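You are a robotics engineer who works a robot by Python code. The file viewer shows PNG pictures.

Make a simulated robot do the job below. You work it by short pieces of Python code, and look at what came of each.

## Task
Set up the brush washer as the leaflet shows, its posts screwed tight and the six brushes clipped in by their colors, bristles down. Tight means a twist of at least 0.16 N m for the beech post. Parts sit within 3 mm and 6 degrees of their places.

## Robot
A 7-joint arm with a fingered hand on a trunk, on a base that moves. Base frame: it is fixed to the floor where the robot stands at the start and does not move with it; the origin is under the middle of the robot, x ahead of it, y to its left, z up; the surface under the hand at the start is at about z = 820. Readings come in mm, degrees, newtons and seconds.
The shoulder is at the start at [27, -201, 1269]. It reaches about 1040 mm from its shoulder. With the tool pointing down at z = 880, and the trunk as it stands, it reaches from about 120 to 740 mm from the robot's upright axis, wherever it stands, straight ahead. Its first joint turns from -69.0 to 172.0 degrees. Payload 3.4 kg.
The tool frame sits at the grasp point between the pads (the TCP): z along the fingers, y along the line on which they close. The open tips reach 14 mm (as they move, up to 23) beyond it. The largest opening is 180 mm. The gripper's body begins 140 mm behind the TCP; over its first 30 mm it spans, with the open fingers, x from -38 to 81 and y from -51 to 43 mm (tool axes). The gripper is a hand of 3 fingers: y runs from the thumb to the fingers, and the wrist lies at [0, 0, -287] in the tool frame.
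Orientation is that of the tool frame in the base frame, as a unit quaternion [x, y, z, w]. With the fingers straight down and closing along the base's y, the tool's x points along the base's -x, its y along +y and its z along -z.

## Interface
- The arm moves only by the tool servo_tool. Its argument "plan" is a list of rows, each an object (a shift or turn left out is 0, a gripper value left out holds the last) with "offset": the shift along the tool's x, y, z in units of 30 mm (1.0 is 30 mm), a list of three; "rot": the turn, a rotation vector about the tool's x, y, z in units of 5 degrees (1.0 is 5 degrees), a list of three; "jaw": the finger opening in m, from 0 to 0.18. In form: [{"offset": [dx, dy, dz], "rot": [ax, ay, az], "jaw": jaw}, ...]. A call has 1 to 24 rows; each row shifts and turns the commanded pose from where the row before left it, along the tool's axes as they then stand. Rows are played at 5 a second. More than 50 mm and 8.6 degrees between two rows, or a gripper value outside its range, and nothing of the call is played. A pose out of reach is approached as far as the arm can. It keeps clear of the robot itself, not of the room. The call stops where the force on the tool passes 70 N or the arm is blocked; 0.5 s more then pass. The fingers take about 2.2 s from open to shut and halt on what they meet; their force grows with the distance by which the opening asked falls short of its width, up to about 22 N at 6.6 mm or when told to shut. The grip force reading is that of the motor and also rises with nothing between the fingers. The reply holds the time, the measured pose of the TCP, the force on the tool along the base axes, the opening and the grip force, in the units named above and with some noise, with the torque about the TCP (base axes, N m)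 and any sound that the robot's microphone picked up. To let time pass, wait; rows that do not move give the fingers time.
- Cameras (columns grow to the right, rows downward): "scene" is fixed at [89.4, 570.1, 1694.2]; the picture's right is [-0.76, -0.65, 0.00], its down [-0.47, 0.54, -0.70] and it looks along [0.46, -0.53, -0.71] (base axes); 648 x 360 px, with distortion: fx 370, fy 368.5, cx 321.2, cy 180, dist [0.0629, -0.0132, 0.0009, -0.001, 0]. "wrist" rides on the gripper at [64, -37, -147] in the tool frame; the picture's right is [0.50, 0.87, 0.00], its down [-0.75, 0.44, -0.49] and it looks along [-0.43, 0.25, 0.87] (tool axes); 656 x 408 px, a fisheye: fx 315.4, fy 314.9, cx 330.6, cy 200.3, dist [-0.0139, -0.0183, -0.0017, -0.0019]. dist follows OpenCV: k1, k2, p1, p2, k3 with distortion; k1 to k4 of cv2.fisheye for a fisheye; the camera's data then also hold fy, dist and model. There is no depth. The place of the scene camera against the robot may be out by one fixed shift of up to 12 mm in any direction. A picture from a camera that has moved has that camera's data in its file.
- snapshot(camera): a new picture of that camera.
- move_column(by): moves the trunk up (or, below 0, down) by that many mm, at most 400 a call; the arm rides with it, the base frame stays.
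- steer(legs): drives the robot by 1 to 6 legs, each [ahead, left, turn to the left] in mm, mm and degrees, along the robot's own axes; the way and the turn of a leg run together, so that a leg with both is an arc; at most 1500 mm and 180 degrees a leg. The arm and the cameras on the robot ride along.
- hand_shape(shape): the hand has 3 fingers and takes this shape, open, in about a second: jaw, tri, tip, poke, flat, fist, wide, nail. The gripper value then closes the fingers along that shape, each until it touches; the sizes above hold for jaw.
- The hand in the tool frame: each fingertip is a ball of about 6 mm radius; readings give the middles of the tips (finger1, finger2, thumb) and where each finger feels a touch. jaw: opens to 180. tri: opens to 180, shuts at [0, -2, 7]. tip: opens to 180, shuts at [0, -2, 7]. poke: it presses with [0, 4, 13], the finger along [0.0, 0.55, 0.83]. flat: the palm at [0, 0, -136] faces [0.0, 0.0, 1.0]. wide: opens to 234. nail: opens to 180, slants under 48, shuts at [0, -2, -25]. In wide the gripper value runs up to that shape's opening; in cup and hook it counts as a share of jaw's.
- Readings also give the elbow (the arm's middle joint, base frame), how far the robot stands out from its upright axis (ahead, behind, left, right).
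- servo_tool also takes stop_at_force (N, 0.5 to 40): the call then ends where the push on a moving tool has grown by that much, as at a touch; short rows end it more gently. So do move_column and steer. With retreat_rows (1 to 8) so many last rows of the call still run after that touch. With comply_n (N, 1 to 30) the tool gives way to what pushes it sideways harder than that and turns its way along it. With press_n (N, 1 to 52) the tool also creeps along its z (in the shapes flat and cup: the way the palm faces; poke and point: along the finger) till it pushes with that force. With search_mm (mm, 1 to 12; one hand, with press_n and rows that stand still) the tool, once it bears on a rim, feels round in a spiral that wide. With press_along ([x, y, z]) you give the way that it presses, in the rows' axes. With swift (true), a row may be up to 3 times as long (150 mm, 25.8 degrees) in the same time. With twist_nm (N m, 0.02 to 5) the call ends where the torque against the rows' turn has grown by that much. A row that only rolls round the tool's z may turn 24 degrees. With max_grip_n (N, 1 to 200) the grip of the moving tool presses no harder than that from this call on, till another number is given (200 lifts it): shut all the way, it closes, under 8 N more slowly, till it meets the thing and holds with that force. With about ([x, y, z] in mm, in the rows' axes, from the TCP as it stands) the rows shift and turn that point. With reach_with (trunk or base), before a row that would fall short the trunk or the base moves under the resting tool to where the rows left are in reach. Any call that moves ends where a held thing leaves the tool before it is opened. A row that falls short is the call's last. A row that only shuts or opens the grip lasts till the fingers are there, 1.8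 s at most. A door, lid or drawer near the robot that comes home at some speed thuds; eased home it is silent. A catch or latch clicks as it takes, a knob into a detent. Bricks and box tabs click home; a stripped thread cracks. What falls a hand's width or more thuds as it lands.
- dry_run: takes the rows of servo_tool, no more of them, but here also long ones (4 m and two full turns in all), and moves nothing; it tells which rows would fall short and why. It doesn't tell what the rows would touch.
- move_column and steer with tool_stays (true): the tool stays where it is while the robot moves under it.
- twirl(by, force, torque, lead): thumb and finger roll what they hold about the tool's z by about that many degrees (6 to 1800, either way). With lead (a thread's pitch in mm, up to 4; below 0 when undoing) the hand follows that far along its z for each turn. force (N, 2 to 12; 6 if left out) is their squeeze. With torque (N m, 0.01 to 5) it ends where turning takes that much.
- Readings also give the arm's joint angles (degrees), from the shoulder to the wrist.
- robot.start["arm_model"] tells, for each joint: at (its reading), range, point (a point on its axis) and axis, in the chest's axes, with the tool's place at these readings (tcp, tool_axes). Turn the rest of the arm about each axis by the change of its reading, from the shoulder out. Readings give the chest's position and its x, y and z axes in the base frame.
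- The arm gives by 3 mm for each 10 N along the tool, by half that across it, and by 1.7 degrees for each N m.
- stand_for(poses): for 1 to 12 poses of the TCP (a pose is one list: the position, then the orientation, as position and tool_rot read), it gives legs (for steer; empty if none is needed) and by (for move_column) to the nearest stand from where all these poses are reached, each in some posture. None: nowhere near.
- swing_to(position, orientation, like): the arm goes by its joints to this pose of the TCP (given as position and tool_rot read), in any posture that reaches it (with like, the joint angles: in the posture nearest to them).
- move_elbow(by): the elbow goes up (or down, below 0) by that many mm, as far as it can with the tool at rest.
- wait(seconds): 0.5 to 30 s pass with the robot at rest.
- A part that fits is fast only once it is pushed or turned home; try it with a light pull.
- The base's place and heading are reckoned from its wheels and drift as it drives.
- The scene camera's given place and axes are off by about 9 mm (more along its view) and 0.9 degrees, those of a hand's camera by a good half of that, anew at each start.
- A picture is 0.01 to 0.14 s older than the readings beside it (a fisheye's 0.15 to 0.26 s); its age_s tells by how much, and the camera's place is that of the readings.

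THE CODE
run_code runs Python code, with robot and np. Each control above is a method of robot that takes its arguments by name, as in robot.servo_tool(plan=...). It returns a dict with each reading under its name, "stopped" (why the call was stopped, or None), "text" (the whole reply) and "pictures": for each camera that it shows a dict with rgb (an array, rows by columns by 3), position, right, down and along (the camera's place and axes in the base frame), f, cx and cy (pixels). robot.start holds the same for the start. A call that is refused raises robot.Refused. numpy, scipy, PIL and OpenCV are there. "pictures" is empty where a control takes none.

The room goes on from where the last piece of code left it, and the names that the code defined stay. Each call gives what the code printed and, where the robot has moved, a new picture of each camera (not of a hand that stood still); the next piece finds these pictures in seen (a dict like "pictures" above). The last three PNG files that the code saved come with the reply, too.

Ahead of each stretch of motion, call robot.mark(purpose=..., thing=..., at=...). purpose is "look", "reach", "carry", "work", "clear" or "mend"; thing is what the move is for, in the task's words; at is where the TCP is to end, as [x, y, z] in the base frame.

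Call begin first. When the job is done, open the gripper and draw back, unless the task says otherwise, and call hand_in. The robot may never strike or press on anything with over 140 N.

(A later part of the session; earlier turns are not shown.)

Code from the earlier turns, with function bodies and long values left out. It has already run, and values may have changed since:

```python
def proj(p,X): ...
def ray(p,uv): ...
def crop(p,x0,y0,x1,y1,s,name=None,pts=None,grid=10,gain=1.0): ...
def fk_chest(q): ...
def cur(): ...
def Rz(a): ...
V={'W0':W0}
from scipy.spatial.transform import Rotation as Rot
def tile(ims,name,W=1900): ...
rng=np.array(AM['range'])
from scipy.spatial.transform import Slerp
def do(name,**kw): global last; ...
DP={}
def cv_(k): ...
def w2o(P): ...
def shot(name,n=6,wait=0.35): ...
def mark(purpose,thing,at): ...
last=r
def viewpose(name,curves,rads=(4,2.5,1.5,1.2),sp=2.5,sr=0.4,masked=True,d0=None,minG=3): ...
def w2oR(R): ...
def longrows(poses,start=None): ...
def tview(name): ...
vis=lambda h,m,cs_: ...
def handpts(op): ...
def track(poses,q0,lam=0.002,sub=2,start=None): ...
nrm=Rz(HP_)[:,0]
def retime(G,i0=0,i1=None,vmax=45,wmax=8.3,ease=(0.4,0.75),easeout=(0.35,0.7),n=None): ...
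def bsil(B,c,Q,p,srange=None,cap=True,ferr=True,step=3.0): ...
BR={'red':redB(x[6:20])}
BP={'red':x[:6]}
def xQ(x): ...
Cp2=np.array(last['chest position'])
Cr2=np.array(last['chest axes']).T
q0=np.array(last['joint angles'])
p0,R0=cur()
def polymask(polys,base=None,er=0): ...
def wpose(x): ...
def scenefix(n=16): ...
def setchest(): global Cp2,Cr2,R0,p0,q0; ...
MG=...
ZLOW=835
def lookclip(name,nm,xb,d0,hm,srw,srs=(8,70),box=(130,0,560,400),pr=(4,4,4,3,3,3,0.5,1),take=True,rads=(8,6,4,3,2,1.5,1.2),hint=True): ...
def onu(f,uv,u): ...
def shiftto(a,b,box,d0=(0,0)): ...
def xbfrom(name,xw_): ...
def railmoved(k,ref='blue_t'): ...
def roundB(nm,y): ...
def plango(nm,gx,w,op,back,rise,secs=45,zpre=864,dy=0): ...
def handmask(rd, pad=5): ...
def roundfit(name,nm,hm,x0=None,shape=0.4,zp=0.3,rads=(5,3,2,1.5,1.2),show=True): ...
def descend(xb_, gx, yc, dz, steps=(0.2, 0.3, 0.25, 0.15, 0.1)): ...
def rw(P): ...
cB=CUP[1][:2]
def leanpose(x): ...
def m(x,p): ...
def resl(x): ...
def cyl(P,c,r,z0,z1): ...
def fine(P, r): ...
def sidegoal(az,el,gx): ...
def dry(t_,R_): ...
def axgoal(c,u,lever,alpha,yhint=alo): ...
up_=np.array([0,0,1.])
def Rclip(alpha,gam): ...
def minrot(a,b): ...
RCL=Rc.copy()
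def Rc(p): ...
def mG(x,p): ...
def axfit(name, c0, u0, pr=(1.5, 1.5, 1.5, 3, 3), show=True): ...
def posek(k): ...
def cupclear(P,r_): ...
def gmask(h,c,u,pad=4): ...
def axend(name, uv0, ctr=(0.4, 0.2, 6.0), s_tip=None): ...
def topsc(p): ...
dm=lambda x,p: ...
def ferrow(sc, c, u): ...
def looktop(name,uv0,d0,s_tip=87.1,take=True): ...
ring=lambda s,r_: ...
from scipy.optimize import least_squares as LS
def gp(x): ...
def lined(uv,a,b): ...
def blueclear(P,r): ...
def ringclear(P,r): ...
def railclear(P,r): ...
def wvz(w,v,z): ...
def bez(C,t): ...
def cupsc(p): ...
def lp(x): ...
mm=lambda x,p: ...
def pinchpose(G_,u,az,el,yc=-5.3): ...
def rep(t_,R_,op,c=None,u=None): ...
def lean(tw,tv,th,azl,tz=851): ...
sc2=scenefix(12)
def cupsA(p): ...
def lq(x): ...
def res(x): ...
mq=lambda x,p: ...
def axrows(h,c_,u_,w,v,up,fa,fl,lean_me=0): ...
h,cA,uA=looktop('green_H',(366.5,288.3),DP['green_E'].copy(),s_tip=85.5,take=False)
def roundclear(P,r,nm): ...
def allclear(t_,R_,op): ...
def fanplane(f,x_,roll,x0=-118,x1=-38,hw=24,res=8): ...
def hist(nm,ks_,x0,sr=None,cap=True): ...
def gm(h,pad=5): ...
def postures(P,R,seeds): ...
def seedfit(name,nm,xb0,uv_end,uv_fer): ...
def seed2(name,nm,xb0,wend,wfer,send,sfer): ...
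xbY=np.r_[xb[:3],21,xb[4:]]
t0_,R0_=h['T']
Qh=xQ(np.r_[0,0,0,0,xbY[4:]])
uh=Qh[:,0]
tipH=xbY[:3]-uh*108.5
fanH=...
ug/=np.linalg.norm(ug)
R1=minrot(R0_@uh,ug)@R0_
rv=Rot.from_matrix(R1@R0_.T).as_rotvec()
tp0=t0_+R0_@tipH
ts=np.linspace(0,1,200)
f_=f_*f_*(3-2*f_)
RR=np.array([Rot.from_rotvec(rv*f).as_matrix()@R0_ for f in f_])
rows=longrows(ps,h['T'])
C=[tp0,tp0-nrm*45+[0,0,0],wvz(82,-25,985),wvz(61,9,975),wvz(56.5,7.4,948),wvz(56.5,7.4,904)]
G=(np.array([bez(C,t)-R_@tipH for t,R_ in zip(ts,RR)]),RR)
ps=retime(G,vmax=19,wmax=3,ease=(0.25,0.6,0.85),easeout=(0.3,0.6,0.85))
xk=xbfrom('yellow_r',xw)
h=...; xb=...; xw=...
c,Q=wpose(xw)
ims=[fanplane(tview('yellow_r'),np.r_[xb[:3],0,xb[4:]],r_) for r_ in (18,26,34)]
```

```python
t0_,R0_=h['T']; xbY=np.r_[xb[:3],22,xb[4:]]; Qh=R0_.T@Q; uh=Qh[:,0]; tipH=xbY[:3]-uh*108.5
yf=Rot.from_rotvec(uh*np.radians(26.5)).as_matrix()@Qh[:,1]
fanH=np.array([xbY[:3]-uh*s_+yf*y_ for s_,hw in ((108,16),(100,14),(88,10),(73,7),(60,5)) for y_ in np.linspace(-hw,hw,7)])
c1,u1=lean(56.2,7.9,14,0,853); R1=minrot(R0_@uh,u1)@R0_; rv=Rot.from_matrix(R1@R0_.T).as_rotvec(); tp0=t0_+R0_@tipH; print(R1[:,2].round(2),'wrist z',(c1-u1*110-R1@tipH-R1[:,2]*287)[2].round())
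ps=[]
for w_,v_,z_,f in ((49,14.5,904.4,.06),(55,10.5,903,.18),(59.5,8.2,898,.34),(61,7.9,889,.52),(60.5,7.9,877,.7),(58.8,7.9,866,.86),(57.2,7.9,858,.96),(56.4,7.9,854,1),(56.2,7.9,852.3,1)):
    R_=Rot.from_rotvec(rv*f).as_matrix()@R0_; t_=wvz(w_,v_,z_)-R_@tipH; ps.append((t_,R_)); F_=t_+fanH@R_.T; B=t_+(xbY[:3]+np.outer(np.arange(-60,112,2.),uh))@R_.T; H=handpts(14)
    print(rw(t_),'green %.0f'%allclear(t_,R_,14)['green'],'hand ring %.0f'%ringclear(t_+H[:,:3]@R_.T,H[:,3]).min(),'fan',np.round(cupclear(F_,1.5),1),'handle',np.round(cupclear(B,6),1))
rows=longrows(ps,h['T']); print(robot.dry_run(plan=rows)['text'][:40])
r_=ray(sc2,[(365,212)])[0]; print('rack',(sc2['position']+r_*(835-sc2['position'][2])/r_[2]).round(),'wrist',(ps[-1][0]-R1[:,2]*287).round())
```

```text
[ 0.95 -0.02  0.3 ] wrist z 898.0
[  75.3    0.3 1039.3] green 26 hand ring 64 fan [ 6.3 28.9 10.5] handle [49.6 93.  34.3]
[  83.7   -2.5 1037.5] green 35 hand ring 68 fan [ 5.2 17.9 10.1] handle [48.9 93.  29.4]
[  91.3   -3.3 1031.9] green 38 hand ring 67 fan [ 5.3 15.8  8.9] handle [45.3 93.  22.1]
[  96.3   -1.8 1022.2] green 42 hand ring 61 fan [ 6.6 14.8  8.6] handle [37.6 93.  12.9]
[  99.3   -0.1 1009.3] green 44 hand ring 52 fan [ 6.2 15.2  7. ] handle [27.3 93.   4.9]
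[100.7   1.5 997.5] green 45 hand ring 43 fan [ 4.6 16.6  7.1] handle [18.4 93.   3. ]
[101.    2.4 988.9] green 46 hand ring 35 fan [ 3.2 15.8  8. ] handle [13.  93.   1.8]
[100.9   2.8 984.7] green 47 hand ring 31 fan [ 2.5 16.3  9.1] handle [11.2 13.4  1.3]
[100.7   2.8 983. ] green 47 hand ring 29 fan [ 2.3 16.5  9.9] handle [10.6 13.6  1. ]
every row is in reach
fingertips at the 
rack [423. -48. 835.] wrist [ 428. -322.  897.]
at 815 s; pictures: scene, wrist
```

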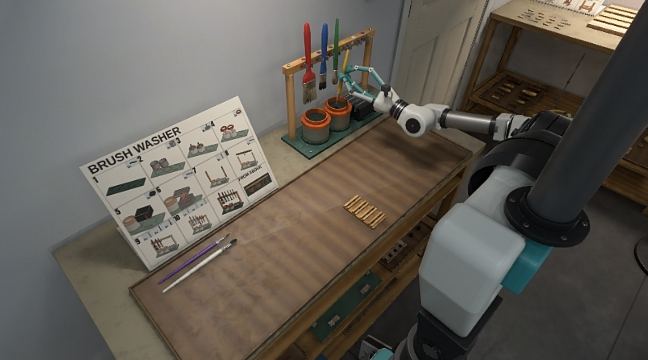

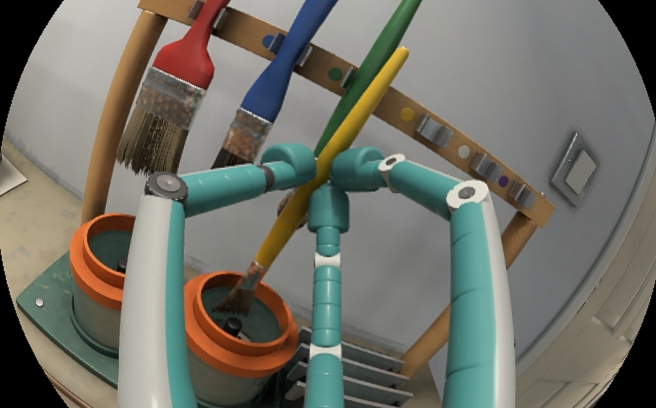

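```python
import inspect
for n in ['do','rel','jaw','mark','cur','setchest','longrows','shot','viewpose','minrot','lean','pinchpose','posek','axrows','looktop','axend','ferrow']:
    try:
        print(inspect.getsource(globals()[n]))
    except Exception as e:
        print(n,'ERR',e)
print(rows)
print([ (np.round(wvz(p[0]),1)) for p in ps])
```

```text
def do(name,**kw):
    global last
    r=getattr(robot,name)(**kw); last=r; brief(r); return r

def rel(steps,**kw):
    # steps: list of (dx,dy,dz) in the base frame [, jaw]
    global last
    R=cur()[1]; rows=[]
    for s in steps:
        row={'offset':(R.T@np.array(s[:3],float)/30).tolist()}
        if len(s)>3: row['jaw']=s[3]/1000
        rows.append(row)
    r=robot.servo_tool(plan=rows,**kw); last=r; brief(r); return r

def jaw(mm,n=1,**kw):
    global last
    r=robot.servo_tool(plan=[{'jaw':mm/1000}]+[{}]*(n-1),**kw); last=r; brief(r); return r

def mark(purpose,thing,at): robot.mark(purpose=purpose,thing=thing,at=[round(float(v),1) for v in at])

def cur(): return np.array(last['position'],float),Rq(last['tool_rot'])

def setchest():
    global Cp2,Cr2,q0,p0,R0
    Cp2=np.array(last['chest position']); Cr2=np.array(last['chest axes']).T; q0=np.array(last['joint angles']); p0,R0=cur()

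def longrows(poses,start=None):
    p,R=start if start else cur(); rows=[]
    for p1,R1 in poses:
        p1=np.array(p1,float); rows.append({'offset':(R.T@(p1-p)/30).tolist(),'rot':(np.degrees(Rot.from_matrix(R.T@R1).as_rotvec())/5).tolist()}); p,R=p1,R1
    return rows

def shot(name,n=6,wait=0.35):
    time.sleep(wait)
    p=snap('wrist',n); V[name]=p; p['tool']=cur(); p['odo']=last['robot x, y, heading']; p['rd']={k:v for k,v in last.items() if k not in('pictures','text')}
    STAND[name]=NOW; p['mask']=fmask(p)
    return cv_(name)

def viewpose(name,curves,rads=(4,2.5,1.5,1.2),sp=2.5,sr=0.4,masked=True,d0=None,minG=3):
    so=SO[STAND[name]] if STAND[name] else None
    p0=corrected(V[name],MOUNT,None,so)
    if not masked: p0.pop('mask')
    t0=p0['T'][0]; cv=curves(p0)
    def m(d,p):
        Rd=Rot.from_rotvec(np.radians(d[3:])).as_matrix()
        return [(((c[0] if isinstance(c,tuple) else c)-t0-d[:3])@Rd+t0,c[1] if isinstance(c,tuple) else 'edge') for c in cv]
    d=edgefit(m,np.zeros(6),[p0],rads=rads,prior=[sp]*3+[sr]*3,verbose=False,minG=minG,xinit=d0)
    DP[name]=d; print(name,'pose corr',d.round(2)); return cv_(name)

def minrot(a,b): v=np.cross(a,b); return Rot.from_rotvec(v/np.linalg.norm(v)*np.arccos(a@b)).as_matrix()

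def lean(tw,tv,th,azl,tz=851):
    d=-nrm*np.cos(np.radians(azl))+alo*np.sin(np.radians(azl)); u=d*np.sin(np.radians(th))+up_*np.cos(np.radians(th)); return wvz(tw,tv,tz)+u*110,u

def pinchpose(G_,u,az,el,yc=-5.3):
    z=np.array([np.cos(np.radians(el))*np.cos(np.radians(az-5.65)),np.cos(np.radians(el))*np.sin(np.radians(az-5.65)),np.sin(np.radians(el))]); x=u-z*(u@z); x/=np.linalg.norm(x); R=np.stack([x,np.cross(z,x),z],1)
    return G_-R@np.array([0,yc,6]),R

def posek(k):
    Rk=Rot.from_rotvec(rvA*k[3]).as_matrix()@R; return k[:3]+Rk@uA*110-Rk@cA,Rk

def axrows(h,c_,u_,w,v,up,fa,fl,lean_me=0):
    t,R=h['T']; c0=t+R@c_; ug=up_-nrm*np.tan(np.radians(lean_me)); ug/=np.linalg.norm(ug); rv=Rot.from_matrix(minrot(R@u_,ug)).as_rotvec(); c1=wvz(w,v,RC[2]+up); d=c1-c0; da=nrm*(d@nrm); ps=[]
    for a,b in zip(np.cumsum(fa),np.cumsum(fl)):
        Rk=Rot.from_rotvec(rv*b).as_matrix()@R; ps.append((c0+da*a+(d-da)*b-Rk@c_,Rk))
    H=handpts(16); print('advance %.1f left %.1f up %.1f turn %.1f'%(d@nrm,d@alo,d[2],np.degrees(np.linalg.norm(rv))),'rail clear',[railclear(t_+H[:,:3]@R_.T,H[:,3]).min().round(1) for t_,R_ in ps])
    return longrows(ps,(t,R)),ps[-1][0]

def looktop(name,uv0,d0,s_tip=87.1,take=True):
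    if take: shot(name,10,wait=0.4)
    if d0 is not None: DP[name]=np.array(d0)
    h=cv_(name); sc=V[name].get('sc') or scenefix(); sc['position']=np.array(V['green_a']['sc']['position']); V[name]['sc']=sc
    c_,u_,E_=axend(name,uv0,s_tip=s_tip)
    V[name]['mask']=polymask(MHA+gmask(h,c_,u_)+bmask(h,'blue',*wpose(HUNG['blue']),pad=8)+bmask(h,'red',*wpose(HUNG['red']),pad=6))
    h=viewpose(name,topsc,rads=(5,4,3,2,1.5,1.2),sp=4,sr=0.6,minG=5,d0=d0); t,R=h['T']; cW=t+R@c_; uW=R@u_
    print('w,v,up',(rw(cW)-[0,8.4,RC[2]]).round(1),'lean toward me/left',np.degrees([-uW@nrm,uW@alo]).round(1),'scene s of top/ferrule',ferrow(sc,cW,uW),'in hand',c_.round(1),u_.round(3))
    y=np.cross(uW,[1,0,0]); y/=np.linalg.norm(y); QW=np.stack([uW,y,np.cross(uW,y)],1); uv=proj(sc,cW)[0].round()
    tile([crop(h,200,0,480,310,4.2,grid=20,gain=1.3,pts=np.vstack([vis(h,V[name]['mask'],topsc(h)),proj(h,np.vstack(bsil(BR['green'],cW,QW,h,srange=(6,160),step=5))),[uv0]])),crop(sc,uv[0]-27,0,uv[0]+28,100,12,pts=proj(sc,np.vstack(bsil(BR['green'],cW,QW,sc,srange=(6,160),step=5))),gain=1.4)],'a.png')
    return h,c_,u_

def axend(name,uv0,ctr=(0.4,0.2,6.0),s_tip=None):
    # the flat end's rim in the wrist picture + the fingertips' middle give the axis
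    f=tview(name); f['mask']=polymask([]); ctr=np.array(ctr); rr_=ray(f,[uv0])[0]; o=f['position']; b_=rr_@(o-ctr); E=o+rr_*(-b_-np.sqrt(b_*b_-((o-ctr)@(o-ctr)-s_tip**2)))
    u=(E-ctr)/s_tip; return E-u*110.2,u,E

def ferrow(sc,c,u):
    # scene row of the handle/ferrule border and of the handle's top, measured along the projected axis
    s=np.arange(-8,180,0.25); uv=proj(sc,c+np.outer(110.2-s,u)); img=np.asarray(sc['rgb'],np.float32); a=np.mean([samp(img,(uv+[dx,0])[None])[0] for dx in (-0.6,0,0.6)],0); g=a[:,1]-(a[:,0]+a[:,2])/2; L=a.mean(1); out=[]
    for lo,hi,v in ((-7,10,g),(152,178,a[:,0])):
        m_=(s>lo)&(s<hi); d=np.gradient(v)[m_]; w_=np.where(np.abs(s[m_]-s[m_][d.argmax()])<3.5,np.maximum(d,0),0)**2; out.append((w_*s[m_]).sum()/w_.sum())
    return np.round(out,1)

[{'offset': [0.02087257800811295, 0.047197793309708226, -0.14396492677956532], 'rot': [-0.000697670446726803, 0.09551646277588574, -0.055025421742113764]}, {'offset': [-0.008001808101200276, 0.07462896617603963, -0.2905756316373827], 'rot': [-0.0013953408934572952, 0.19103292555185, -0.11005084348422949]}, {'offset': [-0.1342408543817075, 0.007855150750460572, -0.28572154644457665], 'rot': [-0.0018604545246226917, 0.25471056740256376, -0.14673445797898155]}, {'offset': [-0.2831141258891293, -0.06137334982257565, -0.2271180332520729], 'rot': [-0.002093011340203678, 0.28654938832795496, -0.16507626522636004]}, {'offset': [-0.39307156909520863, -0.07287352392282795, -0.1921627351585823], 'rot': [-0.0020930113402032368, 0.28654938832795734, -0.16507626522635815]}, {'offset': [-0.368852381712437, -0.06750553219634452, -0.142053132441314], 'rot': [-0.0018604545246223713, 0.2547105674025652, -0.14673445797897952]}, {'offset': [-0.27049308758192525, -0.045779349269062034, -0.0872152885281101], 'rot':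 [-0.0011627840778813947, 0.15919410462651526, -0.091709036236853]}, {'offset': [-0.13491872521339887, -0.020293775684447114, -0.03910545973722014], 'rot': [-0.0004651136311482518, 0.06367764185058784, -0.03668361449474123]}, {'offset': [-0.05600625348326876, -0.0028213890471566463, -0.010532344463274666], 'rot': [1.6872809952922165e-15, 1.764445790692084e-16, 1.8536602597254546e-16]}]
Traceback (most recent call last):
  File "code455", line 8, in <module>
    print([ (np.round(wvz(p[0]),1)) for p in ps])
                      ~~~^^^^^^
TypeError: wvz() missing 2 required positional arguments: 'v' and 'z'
at 815 s; pictures: none, as the robot has not moved
```

```python
print([np.round(rw(p[0]),1) for p in ps]); print(cur()[0], h['T'][0], last['opening'] if 'opening' in last else last.keys())
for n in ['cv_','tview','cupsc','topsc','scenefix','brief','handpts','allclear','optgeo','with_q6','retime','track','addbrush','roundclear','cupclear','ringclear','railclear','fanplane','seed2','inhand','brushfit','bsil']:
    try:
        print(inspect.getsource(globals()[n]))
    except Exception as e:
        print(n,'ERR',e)
```

```text
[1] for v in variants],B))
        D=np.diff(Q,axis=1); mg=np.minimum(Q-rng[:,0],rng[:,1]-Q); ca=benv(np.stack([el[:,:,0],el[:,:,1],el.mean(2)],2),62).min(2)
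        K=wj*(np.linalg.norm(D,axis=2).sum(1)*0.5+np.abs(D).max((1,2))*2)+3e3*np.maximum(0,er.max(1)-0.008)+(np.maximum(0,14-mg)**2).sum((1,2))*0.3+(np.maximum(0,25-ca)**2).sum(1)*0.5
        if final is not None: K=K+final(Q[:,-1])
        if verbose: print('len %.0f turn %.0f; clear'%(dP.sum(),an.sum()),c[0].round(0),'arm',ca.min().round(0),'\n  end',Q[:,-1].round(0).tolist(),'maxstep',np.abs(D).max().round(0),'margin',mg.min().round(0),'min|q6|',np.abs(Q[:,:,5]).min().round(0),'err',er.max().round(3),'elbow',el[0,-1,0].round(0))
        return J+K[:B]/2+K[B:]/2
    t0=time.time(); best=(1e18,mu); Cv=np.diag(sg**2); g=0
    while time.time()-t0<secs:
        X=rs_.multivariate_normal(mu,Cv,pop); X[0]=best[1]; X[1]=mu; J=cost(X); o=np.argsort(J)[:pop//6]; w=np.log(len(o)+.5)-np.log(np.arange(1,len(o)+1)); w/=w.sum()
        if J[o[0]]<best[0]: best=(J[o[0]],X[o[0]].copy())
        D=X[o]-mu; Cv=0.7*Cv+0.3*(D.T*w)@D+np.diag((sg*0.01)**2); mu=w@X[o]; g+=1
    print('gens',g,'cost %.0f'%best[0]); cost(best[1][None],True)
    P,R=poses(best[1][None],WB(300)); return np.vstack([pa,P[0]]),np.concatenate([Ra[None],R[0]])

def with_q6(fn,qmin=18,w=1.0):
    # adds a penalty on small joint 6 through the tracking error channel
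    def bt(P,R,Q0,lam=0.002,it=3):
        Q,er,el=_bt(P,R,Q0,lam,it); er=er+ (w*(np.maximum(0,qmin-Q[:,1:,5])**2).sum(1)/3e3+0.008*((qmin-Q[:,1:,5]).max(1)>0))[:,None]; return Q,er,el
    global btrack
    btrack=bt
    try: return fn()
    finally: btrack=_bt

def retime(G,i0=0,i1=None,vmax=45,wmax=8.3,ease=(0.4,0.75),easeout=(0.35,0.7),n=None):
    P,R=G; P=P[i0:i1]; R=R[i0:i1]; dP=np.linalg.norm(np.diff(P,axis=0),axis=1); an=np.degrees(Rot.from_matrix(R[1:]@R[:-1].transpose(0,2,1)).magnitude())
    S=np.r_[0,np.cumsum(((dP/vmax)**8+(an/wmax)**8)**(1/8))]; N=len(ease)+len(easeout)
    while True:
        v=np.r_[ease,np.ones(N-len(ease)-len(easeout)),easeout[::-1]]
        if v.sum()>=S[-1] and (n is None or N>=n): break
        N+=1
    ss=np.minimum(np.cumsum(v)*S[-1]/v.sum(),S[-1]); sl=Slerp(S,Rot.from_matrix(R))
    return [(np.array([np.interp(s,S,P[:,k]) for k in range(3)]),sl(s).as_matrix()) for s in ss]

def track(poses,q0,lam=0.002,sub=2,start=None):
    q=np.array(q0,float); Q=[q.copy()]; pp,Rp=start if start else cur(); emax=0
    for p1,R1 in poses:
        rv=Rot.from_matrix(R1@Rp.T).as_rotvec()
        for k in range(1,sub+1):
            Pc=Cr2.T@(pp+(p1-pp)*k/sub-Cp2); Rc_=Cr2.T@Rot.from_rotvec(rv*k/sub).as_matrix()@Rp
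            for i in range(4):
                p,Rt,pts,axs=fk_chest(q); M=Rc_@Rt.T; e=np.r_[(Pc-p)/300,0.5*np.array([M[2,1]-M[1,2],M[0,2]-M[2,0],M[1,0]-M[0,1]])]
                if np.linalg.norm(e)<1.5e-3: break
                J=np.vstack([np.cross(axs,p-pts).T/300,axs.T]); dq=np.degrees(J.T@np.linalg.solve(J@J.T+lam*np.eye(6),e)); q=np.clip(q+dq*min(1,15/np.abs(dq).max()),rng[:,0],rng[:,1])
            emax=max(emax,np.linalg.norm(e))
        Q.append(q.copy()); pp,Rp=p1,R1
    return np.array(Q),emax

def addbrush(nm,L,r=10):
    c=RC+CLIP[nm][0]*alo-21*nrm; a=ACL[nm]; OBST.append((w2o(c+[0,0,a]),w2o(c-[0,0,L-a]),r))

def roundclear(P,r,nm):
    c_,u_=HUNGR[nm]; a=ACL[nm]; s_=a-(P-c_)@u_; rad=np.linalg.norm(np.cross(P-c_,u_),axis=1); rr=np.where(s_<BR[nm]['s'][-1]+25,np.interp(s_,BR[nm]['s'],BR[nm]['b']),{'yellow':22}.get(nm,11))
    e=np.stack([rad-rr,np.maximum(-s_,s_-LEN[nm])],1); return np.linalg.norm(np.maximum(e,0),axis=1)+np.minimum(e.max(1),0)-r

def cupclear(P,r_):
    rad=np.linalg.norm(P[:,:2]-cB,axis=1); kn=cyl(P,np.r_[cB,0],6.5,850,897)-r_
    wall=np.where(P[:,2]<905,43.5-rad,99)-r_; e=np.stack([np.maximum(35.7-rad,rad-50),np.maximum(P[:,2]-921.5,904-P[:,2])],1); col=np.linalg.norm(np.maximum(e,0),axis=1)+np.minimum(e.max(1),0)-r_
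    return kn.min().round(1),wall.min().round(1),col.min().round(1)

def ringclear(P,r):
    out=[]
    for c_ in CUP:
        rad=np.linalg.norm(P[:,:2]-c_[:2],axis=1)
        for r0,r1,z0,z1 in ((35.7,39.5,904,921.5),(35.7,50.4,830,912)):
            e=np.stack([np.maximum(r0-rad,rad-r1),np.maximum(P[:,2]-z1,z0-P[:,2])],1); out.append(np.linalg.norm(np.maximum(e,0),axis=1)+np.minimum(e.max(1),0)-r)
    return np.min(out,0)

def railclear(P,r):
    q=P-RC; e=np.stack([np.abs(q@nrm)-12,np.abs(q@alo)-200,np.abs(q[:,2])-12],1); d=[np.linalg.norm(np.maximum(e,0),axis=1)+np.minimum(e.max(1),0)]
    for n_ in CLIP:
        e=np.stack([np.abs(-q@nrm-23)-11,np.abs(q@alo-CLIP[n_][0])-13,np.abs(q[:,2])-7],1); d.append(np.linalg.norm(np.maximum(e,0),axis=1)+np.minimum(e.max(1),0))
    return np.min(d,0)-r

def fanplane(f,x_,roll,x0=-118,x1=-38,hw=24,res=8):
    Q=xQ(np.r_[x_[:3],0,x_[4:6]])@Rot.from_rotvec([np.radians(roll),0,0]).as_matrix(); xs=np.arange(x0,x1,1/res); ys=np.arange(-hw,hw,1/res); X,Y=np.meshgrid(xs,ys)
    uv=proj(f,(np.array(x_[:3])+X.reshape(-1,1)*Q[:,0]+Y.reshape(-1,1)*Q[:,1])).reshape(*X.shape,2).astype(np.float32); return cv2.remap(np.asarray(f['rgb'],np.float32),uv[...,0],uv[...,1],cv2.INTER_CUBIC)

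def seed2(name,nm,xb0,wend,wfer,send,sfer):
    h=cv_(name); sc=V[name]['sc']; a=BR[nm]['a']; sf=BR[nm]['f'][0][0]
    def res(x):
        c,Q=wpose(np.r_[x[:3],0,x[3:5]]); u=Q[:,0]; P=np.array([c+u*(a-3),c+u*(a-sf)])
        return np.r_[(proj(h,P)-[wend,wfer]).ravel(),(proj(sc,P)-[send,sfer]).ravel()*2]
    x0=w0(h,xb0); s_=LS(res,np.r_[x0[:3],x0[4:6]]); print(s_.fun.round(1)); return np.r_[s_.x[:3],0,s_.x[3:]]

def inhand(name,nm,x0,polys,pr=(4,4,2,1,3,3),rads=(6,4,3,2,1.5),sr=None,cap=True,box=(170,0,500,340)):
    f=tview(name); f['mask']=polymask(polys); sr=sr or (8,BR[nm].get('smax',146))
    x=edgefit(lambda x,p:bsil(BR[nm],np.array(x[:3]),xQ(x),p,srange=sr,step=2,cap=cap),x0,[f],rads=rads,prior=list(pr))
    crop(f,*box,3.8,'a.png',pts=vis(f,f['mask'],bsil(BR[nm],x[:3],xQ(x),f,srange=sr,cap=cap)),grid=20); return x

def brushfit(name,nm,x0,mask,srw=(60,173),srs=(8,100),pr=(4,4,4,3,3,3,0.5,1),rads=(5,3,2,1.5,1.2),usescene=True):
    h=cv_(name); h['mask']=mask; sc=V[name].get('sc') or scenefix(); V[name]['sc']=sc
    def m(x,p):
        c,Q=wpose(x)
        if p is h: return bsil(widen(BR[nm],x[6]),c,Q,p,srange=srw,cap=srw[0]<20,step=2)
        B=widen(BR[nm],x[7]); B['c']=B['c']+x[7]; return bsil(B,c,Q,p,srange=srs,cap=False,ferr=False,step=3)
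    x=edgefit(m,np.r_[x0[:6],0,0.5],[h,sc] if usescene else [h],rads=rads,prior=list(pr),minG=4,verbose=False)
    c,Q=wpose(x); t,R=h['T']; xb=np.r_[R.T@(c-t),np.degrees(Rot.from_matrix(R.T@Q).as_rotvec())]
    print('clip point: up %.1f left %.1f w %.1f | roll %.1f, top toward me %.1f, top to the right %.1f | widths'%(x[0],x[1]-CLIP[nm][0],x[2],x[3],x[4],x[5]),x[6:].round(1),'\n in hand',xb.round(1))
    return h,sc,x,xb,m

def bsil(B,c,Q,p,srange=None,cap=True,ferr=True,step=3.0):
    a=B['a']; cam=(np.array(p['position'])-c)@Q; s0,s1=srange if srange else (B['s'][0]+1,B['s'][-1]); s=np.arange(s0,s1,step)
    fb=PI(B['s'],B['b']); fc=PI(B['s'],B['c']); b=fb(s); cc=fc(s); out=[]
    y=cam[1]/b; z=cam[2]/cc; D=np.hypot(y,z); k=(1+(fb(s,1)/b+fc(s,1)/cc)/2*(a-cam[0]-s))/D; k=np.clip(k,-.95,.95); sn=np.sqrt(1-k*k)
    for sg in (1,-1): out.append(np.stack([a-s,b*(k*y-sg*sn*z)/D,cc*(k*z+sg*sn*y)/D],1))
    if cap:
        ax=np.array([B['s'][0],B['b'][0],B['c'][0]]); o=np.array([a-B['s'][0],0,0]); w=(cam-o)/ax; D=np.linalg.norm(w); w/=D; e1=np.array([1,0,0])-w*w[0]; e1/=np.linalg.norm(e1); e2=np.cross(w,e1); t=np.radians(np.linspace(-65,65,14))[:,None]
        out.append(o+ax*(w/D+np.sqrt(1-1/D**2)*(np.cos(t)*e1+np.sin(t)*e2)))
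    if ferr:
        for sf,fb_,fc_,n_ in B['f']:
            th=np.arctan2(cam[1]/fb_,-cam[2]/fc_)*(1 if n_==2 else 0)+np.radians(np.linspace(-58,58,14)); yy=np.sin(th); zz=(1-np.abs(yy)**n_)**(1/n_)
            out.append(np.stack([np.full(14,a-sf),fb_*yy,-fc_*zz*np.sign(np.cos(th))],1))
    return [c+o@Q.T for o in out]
at 815 s; pictures: none, as the robot has not moved
```

```python
print([np.round(rw(p[0]),1).tolist() for p in ps]); print(cur()[0], h['T'][0], list(last.keys()))
```

```text
[[75.3, 0.3, 1039.3], [83.7, -2.5, 1037.5], [91.3, -3.3, 1031.9], [96.3, -1.8, 1022.2], [99.3, -0.1, 1009.3], [100.7, 1.5, 997.5], [101.0, 2.4, 988.9], [100.9, 2.8, 984.7], [100.7, 2.8, 983.0]]
[ 730.1 -328.5 1042. ] [ 731.50641798 -332.54231293 1039.38845163] ['stopped', 'text', 'time_s', 'position', 'tool_rot', 'force', 'wrist_torque', 'opening', 'gripper_force', 'shape', 'fingertips', 'touch', 'joint angles', 'elbow', "joints allow a turn about the tool's z of", 'trunk travel left (down, up)', 'robot x, y, heading', 'stands out', 'chest position', 'chest axes', 'pictures']
at 815 s; pictures: none, as the robot has not moved
```

```python
mark('mend','yellow brush',w2o(ps[-1][0]))
r=do('servo_tool',plan=rows,stop_at_force=3.0)
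h=shot('yellow_s',8); V['yellow_s']['sc']=scenefix()
tile([crop(h,100,0,560,408,2.4,grid=20,gain=1.3),crop(V['yellow_s']['sc'],300,0,460,180,5.5,gain=1.4)],'a.png')
```

```text
t 816.9 stopped: stopped in row 5: the held thing left the tool; the commanded pose is now the measured one | pos [704.6, -331.6, 1024.6] z [ 0.975 -0.018  0.224] y [-0.021 -1.     0.009] F [0.4, 0.1, -0.2] T [0.03, -0.01, -0.02] open 9.0 gf 4.0
   q [-0.2, 63.6, -19.3, 87.7, -111.2, -32.9, -96.7] tips [[5.1, 3.1, 5.7], [-4.5, 2.5, 6.6], [0.7, -8.4, 5.6]]
    {"joints allow a turn about the tool's z of": [270.0, -110.0], 'heard': 'thud', 'stopped in row 5': 'the held thing left the tool; the commanded pose is now the measured one'}
scene shift [ 0.54 -1.46]
at 817 s; pictures: scene, wrist, a.png
```

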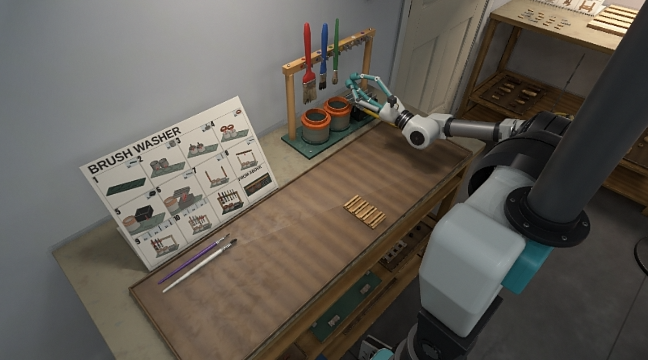

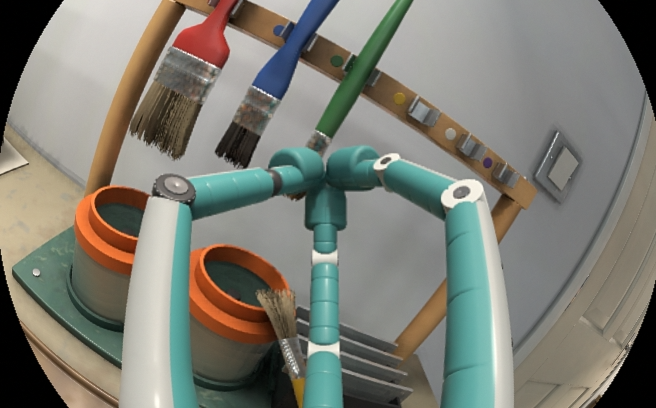

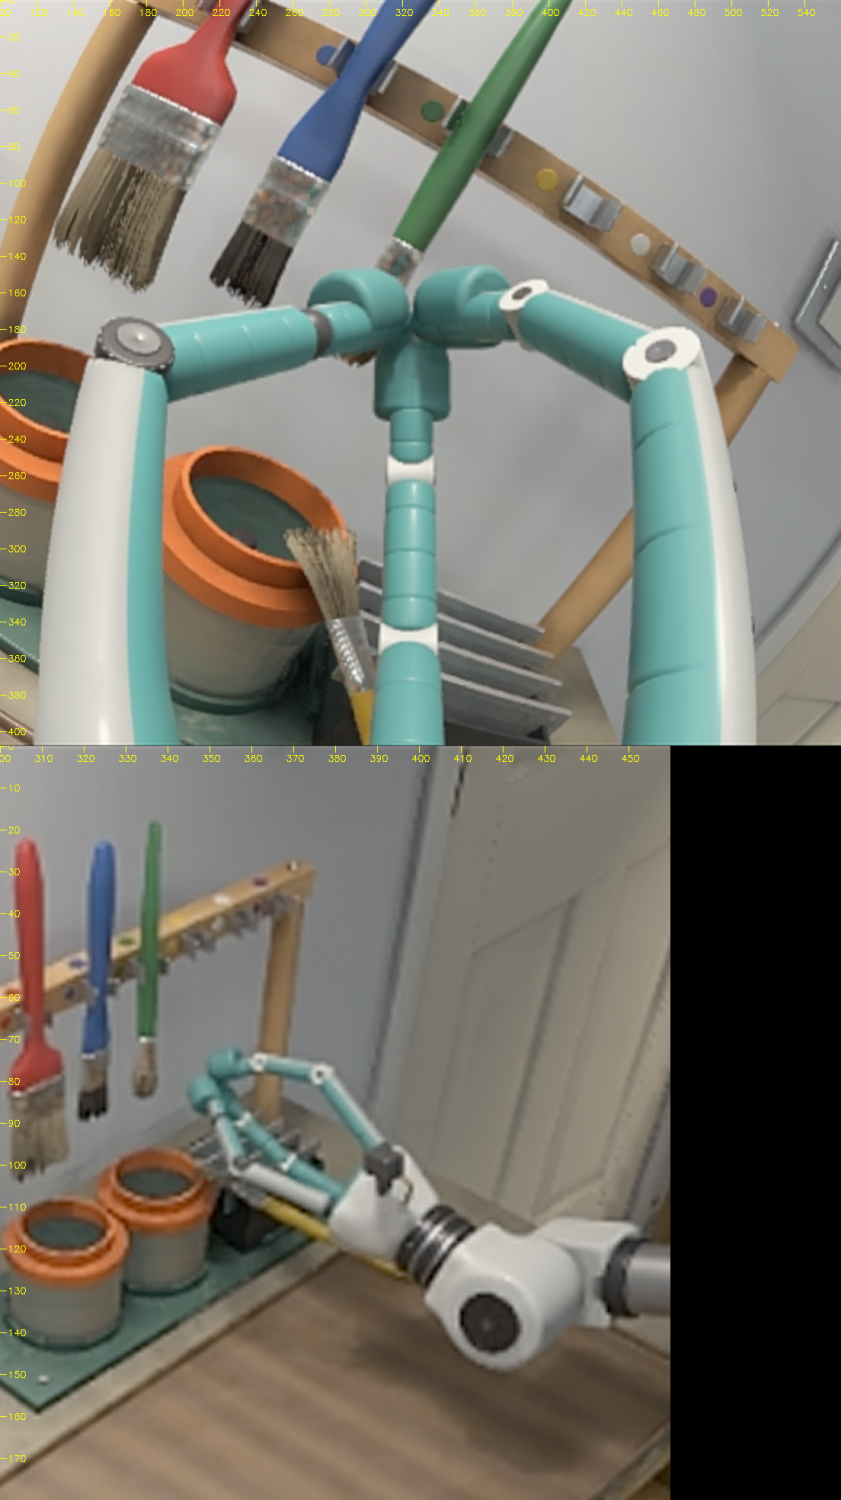

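```python
h=shot('yellow_t',10,wait=1.0); V['yellow_t']['sc']=scenefix()
print(last['text'])
tile([crop(h,160,220,440,408,4.2,grid=20,gain=1.3),crop(V['yellow_t']['sc'],320,80,430,160,10.5,gain=1.5)],'a.png')
```

```text
scene shift [ 0.54 -1.43]
time_s: 816.9
position: [704.6, -331.6, 1024.6]
tool_rot: [0.623, -0.003, 0.782, 0.011]
force: [0.4, 0.1, -0.2]
wrist_torque: [0.03, -0.01, -0.02]
opening: 9.0
gripper_force: 4.0
shape: tip
fingertips: [[5.1, 3.1, 5.7], [-4.5, 2.5, 6.6], [0.7, -8.4, 5.6]]
joint angles: [-0.2, 63.6, -19.3, 87.7, -111.2, -32.9, -96.7]
elbow: [94.3, -369.0, 1091.6]
joints allow a turn about the tool's z of: [270.0, -110.0]
trunk travel left (down, up): [-379.0, 163.0]
robot x, y, heading: [82.4, 173.3, -4.6]
stands out: [674.0, 282.0, 252.0, 626.0]
chest position: [93.1, 166.0, 1273.0]
chest axes: [[0.9967, -0.0778, -0.0237], [0.078, 0.9969, 0.0059], [0.0232, -0.0077, 0.9997]]
heard: thud
stopped in row 5: the held thing left the tool; the commanded pose is now the measured one
at 817 s; pictures: a.png
```

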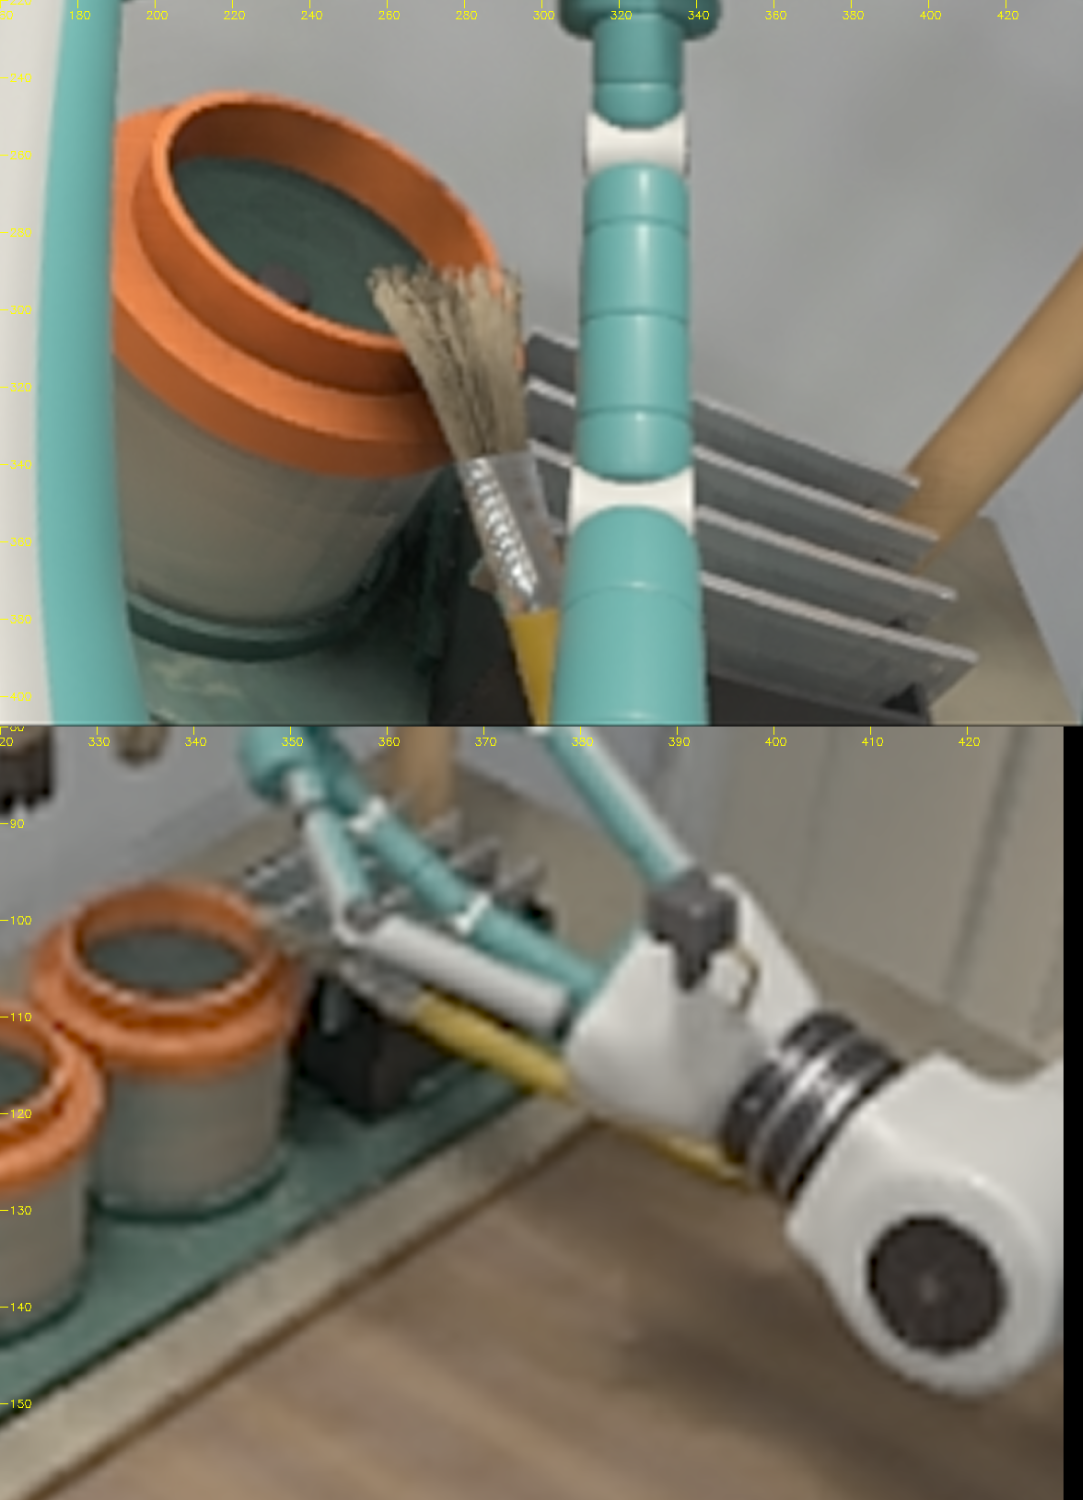

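```python
MC=[[(255,150),(275,143),(325,150),(325,190),(275,200),(195,222),(195,408),(115,408),(125,260),(148,175),(190,172),(265,165)],[(325,150),(375,143),(400,155),(480,178),(500,230),(516,408),(436,408),(440,212),(380,190),(325,190)],[(302,185),(348,185),(348,232),(340,240),(346,408),(300,408),(309,240),(302,232)]]
V['yellow_t']['mask']=polymask(MC+[[(250,285),(300,285),(310,408),(290,408)]])
h=viewpose('yellow_t',cupsc,rads=(6,4,3,2,1.5,1.2),sp=4,sr=0.6,minG=5,d0=DP['yellow_r']); sc=V['yellow_t']['sc']
print(h['T'][0],rw(h['T'][0]))
def res(x):
    E=x[:3]; u=np.array([np.cos(x[4])*np.cos(x[3]),np.cos(x[4])*np.sin(x[3]),np.sin(x[4])])
    return np.r_[(proj(h,np.array([E+u*153.9,E+u*222]))-[(299.5,379),(275.5,290)]).ravel()*[1,1,.5,.5],(proj(sc,np.array([E+u*1,E+u*153.9]))-[(397.5,127),(362.7,108.3)]).ravel()*2]
s_=LS(res,[570,-350,829,0,0.4]); print(s_.x[:3].round(1),np.degrees(s_.x[3:]).round(1),s_.fun.round(1))
E=s_.x[:3]; x=s_.x; uf=np.array([np.cos(x[4])*np.cos(x[3]),np.cos(x[4])*np.sin(x[3]),np.sin(x[4])])
print([rw(E+uf*s) for s in (0,86,154,185,222)])
cW=E+uf*111.8; y=np.cross(up_,-uf); y/=np.linalg.norm(y); QW=np.stack([-uf,y,np.cross(-uf,y)],1)
tile([crop(h,120,200,440,408,3.6,grid=20,gain=1.3,pts=np.vstack([vis(h,V['yellow_t']['mask'],cupsc(h)),proj(h,np.vstack(bsil(BR['yellow'],cW,QW,h,srange=(6,150),step=5)))])),crop(sc,320,80,430,160,10.5,gain=1.5,pts=proj(sc,np.vstack(bsil(BR['yellow'],cW,QW,sc,srange=(6,150),step=5)+[[E+uf*222]])))],'a.png')
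```

```text
yellow_t pose corr [ 0.23 -2.3  -2.1  -0.18  0.   -0.26]
[ 706.23731849 -335.63982445 1022.94365257] [  95.9   -3.5 1022.9]
[ 571.2 -456.5  832.3] [32.6 26.8] [ 0.2  0.6 -0.2 -0.5  0.2  0.2 -1.1 -0.5]
[array([ 218.5, -137.1,  832.3]), array([158.2, -89.5, 871.1]), array([110.5, -51.9, 901.7]), array([ 88.8, -34.8, 915.7]), array([ 62.9, -14.4, 932.4])]
at 817 s; pictures: a.png
```

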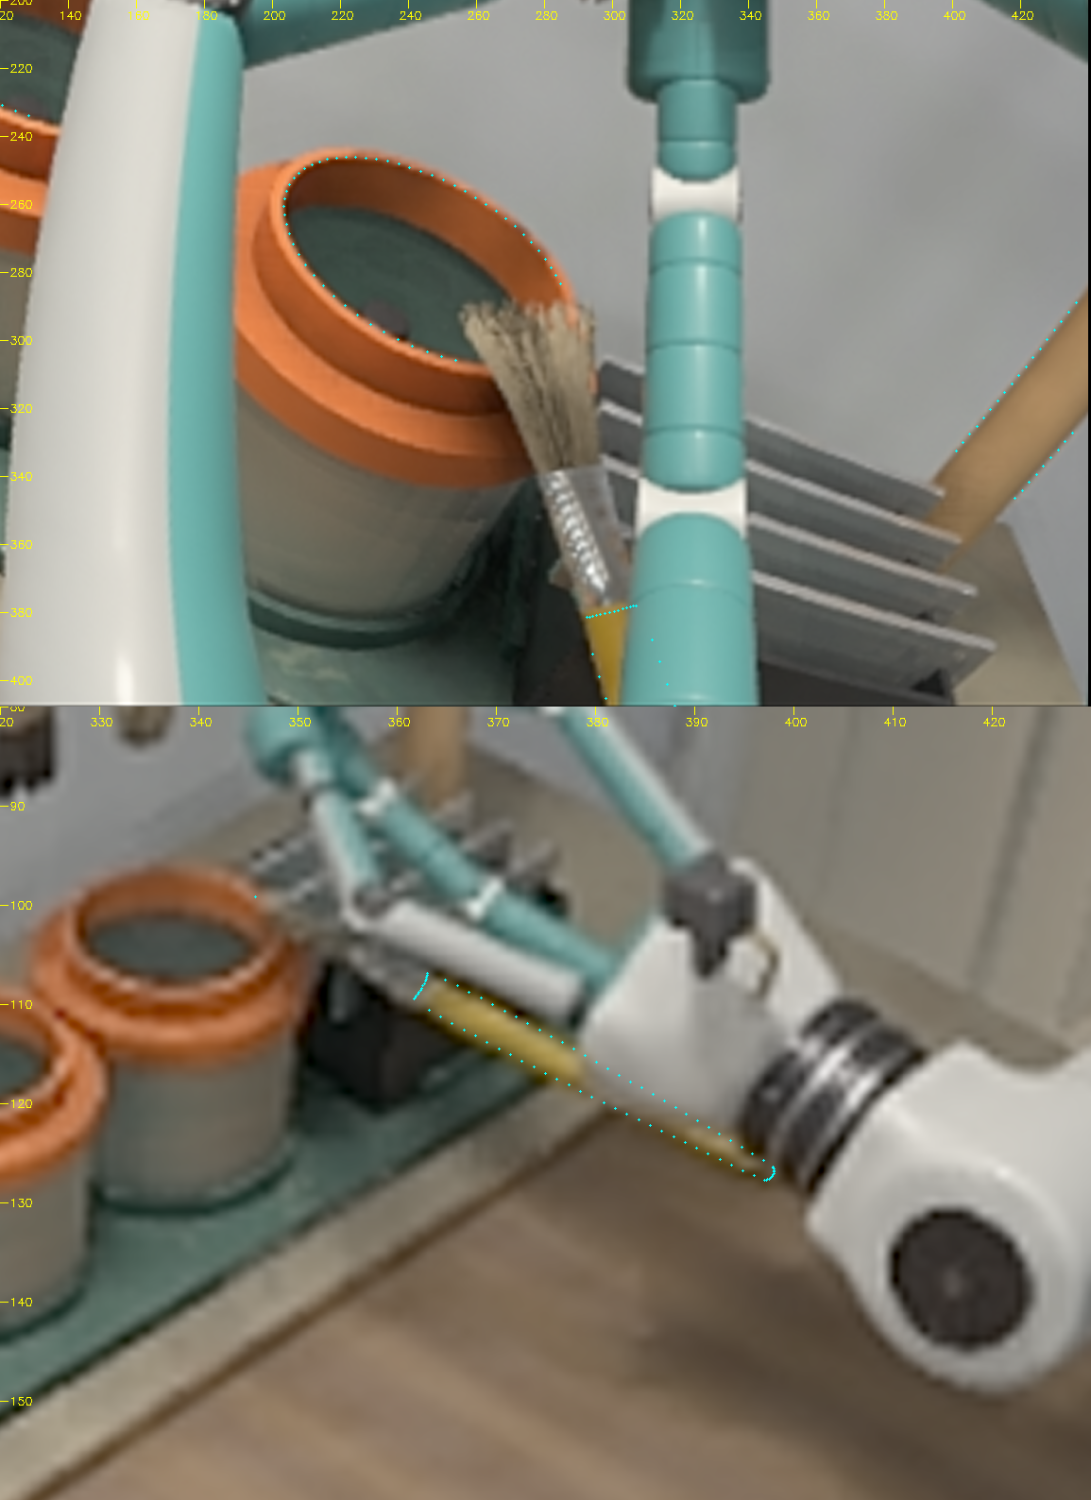

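```python
print(rng.tolist())
for k in ('green_D','green_p','yellow_r'): print(k,V[k]['rd']['joint angles'],V[k]['rd']['position'],V[k]['rd']['opening'],V[k]['rd']['fingertips'])
print(cA.round(1),uA.round(3),'ZLOW',ZLOW, BP)
def Roe(az,el,gam):
    z=np.array([np.cos(np.radians(el))*np.cos(np.radians(az)),np.cos(np.radians(el))*np.sin(np.radians(az)),np.sin(np.radians(el))]); y=np.array([np.sin(np.radians(az)),-np.cos(np.radians(az)),0]); x=np.cross(y,z)
    return np.stack([x,y,z],1)@Rz(-gam)
print(np.abs(Roe(-5.65,-77,35)-RCL).max())
setchest()
for el,gam in ((-22,10),(-20,15),(-25,5)):
    Rg=Roe(32.6,el,gam); G_=E+uf*86; tg=G_-Rg@np.array([0,-1,6.5]); H=handpts(30); P=tg+H[:,:3]@Rg.T
    Rs=Slerp([0,1],Rot.from_matrix([R0,w2oR(Rg)])); pp=[(p0+(w2o(tg)-p0)*s,Rs(s).as_matrix()) for s in np.linspace(.1,1,10)]
    R2=w2oR(Roe(-5.65,-77,gam)); p2=w2o(wvz(100,8,1010)); Rs=Slerp([0,1],Rot.from_matrix([w2oR(Rg),R2])); pp+=[(w2o(tg)+(p2-w2o(tg))*s,Rs(s).as_matrix()) for s in np.linspace(.1,1,10)]
    Q_,e=track(pp,q0); print(el,gam,'lowest',(P[:,2]-H[:,3]).min().round(1),'err',round(e,4)); print(Q_[::2].round(0))
```

```text
[[-66.0, 170.0], [-23.0, 147.0], [-147.0, 147.0], [2.0, 144.0], [-164.0, 164.0], [-115.0, 115.0], [-172.0, 172.0]]
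green_D [87.5, 38.2, -40.2, 41.3, -131.5, 107.0, -132.9] [770.8, -326.4, 1129.3] 15.8 [[10.2, 5.9, 6.0], [-9.5, 6.1, 6.4], [0.2, -12.1, 6.1]]
green_p [8.9, 60.9, -2.2, 104.7, -137.8, 52.0, -105.2] [700.3, -324.5, 958.1] 29.4 [[18.8, 10.7, 7.8], [-18.1, 9.8, 7.9], [0.3, -22.0, 8.1]]
yellow_r [3.3, 63.6, -18.4, 89.1, -107.2, -24.5, -98.7] [730.1, -328.5, 1042.0] 14.6 [[6.2, 5.2, 4.8], [-5.5, 5.6, 4.9], [0.1, -13.4, 5.5]]
[-2.3 -2.6 30.4] [ 0.111  0.115 -0.987] ZLOW 835 {'red': array([562.81685444, 130.73203201, 833.85609124, 265.41317257,
         0.42573852,  -0.0195343 ]), 'blue': array([562.52462654, 378.60056587, 833.01744248, 264.92501551,
         0.00221111,   0.00242482]), 'green': array([606.2729554 , 370.45335588, 836.00727867, 265.32179811,
        -0.30714449,  -0.00000011]), 'white': array([638.83715885, 359.71358861, 833.67845875, 265.34782678,
        -0.64249334,  -0.00000028]), 'purple': array([663.84024756, 358.32924045, 832.94794855, 264.69060132,
        -0.05649934,  -0.00000005]), 'yellow': array([632.70608732, 115.03558653, 834.34035478, 265.61695705,
         0.01859456,  -0.        ])}
1.1102230246251565e-16
-22 10 lowest 838.3 err 1.7777
[[  -0.   64.  -19.   88. -111.  -33.  -97.]
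 [   3.   73.  -28.   83. -123.  -34.  -79.]
 [  10.   78.  -36.   79. -139.  -35.  -62.]
 [  18.   79.  -43.   74. -158.  -37.  -45.]
 [  36.   79.  -61.   67. -164.  -44.  -34.]
 [  67.   75. -100.   56. -164.  -54.  -33.]
 [ 121.   75. -147.   76. -164.  -35.  -18.]
 [ 149.   87. -147.   84. -164.  -39.   20.]
 [ 150.   87. -147.   78. -164.  -56.   39.]
 [ 156.   82. -147.   76. -164.  -62.   43.]
 [ 160.   77. -147.   77. -164.  -69.   47.]]
-20 15 lowest 839.7 err 1.7676
[[  -0.   64.  -19.   88. -111.  -33.  -97.]
 [   4.   72.  -28.   82. -124.  -35.  -79.]
 [  10.   77.  -36.   78. -139.  -36.  -64.]
 [  18.   78.  -42.   73. -157.  -40.  -49.]
 [  33.   78.  -59.   66. -164.  -46.  -40.]
 [  61.   75.  -94.   54. -164.  -56.  -39.]
 [ 115.   75. -147.   74. -164.  -35.  -26.]
 [ 142.   85. -147.   81. -164.  -40.   11.]
 [ 153.   88. -147.   80. -164.  -52.   35.]
 [ 155.   83. -147.   76. -164.  -63.   38.]
 [ 160.   76. -147.   77. -164.  -69.   42.]]
-25 5 lowest 837.7 err 1.7686
[[  -0.   64.  -19.   88. -111.  -33.  -97.]
 [   3.   73.  -27.   84. -122.  -33.  -79.]
 [  10.   79.  -36.   80. -138.  -33.  -60.]
 [  19.   81.  -43.   76. -159.  -34.  -40.]
 [  40.   81.  -66.   70. -164.  -41.  -28.]
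 [  76.   76. -110.   58. -164.  -52.  -26.]
 [ 132.   78. -147.   80. -164.  -35.   -5.]
 [ 151.   89. -147.   84. -164.  -42.   30.]
 [ 148.   85. -147.   76. -164.  -57.   41.]
 [ 157.   83. -147.   77. -164.  -62.   49.]
 [ 160.   77. -147.   77. -164.  -70.   52.]]
at 817 s; pictures: none, as the robot has not moved
```

```python
def fkw(q):
    p,Rt,pts,axs=fk_chest(q); return Cp2+Cr2@p,Cr2@Rt,Cp2+pts@Cr2.T
def iks(p,R,n=60,seed=0,q6pos=True):
    rs=np.random.RandomState(seed); out=[]
    for i in range(n):
        q=np.array([10,65,-20,85,-60,50,-100.])+rs.randn(7)*[30,20,40,15,50,20,40]; q=np.clip(q,rng[:,0],rng[:,1])
        Q_,e=track([(p,R)]*6,q,sub=1,start=(p,R)); q=Q_[-1]; a,b,_=fkw(q)
        if np.linalg.norm(a-p)<1.5 and np.abs(b-R).max()<0.01 and (q[5]>0)==q6pos: out.append(q)
    return np.array(sorted(out,key=lambda q:q[2]))
Rg=Roe(32.6,-23,-62); G_=E+uf*86; tg=G_-Rg@np.array([0,0,6.5])
S_=iks(w2o(tg),w2oR(Rg),40)
for q in S_[::2]: print(q.round(0),fkw(q)[2][3].round(0))
```

```text
[  57.   77. -106.   65.   27.   51. -162.] [ 154. -405. 1199.]
[  25.   74.  -62.   61.    6.   50. -151.] [ 131. -398. 1158.]
[  18.   72.  -50.   59.   -1.   51. -147.] [ 126. -393. 1143.]
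[  12.   68.  -36.   57.  -12.   53. -141.] [ 121. -384. 1120.]
[  10.   67.  -31.   56.  -17.   54. -139.] [ 120. -380. 1111.]
[  10.   66.  -30.   56.  -18.   54. -139.] [ 120. -379. 1109.]
[   8.   63.  -23.   54.  -26.   56. -136.] [ 120. -372. 1094.]
[   8.   63.  -22.   54.  -27.   57. -135.] [ 120. -371. 1092.]
[   7.   57.   -9.   51.  -42.   61. -130.] [ 124. -354. 1064.]
[   9.   52.    3.   49.  -56.   67. -126.] [ 133. -337. 1041.]
[   9.   51.    4.   49.  -56.   67. -126.] [ 133. -336. 1039.]
[   9.   51.    4.   49.  -57.   67. -126.] [ 133. -335. 1039.]
[  10.   49.    9.   49.  -63.   69. -125.] [ 139. -328. 1030.]
[  12.   45.   17.   48.  -73.   74. -123.] [ 150. -314. 1016.]
[  13.   42.   23.   48.  -80.   77. -122.] [ 159. -304. 1008.]
[  14.   41.   27.   48.  -84.   79. -122.] [ 165. -298. 1003.]
[  15.   39.   30.   48.  -88.   81. -122.] [ 170. -293. 1000.]
[  22.   32.   48.   48. -109.   91. -123.] [ 209. -263.  986.]
at 817 s; pictures: none, as the robot has not moved
```

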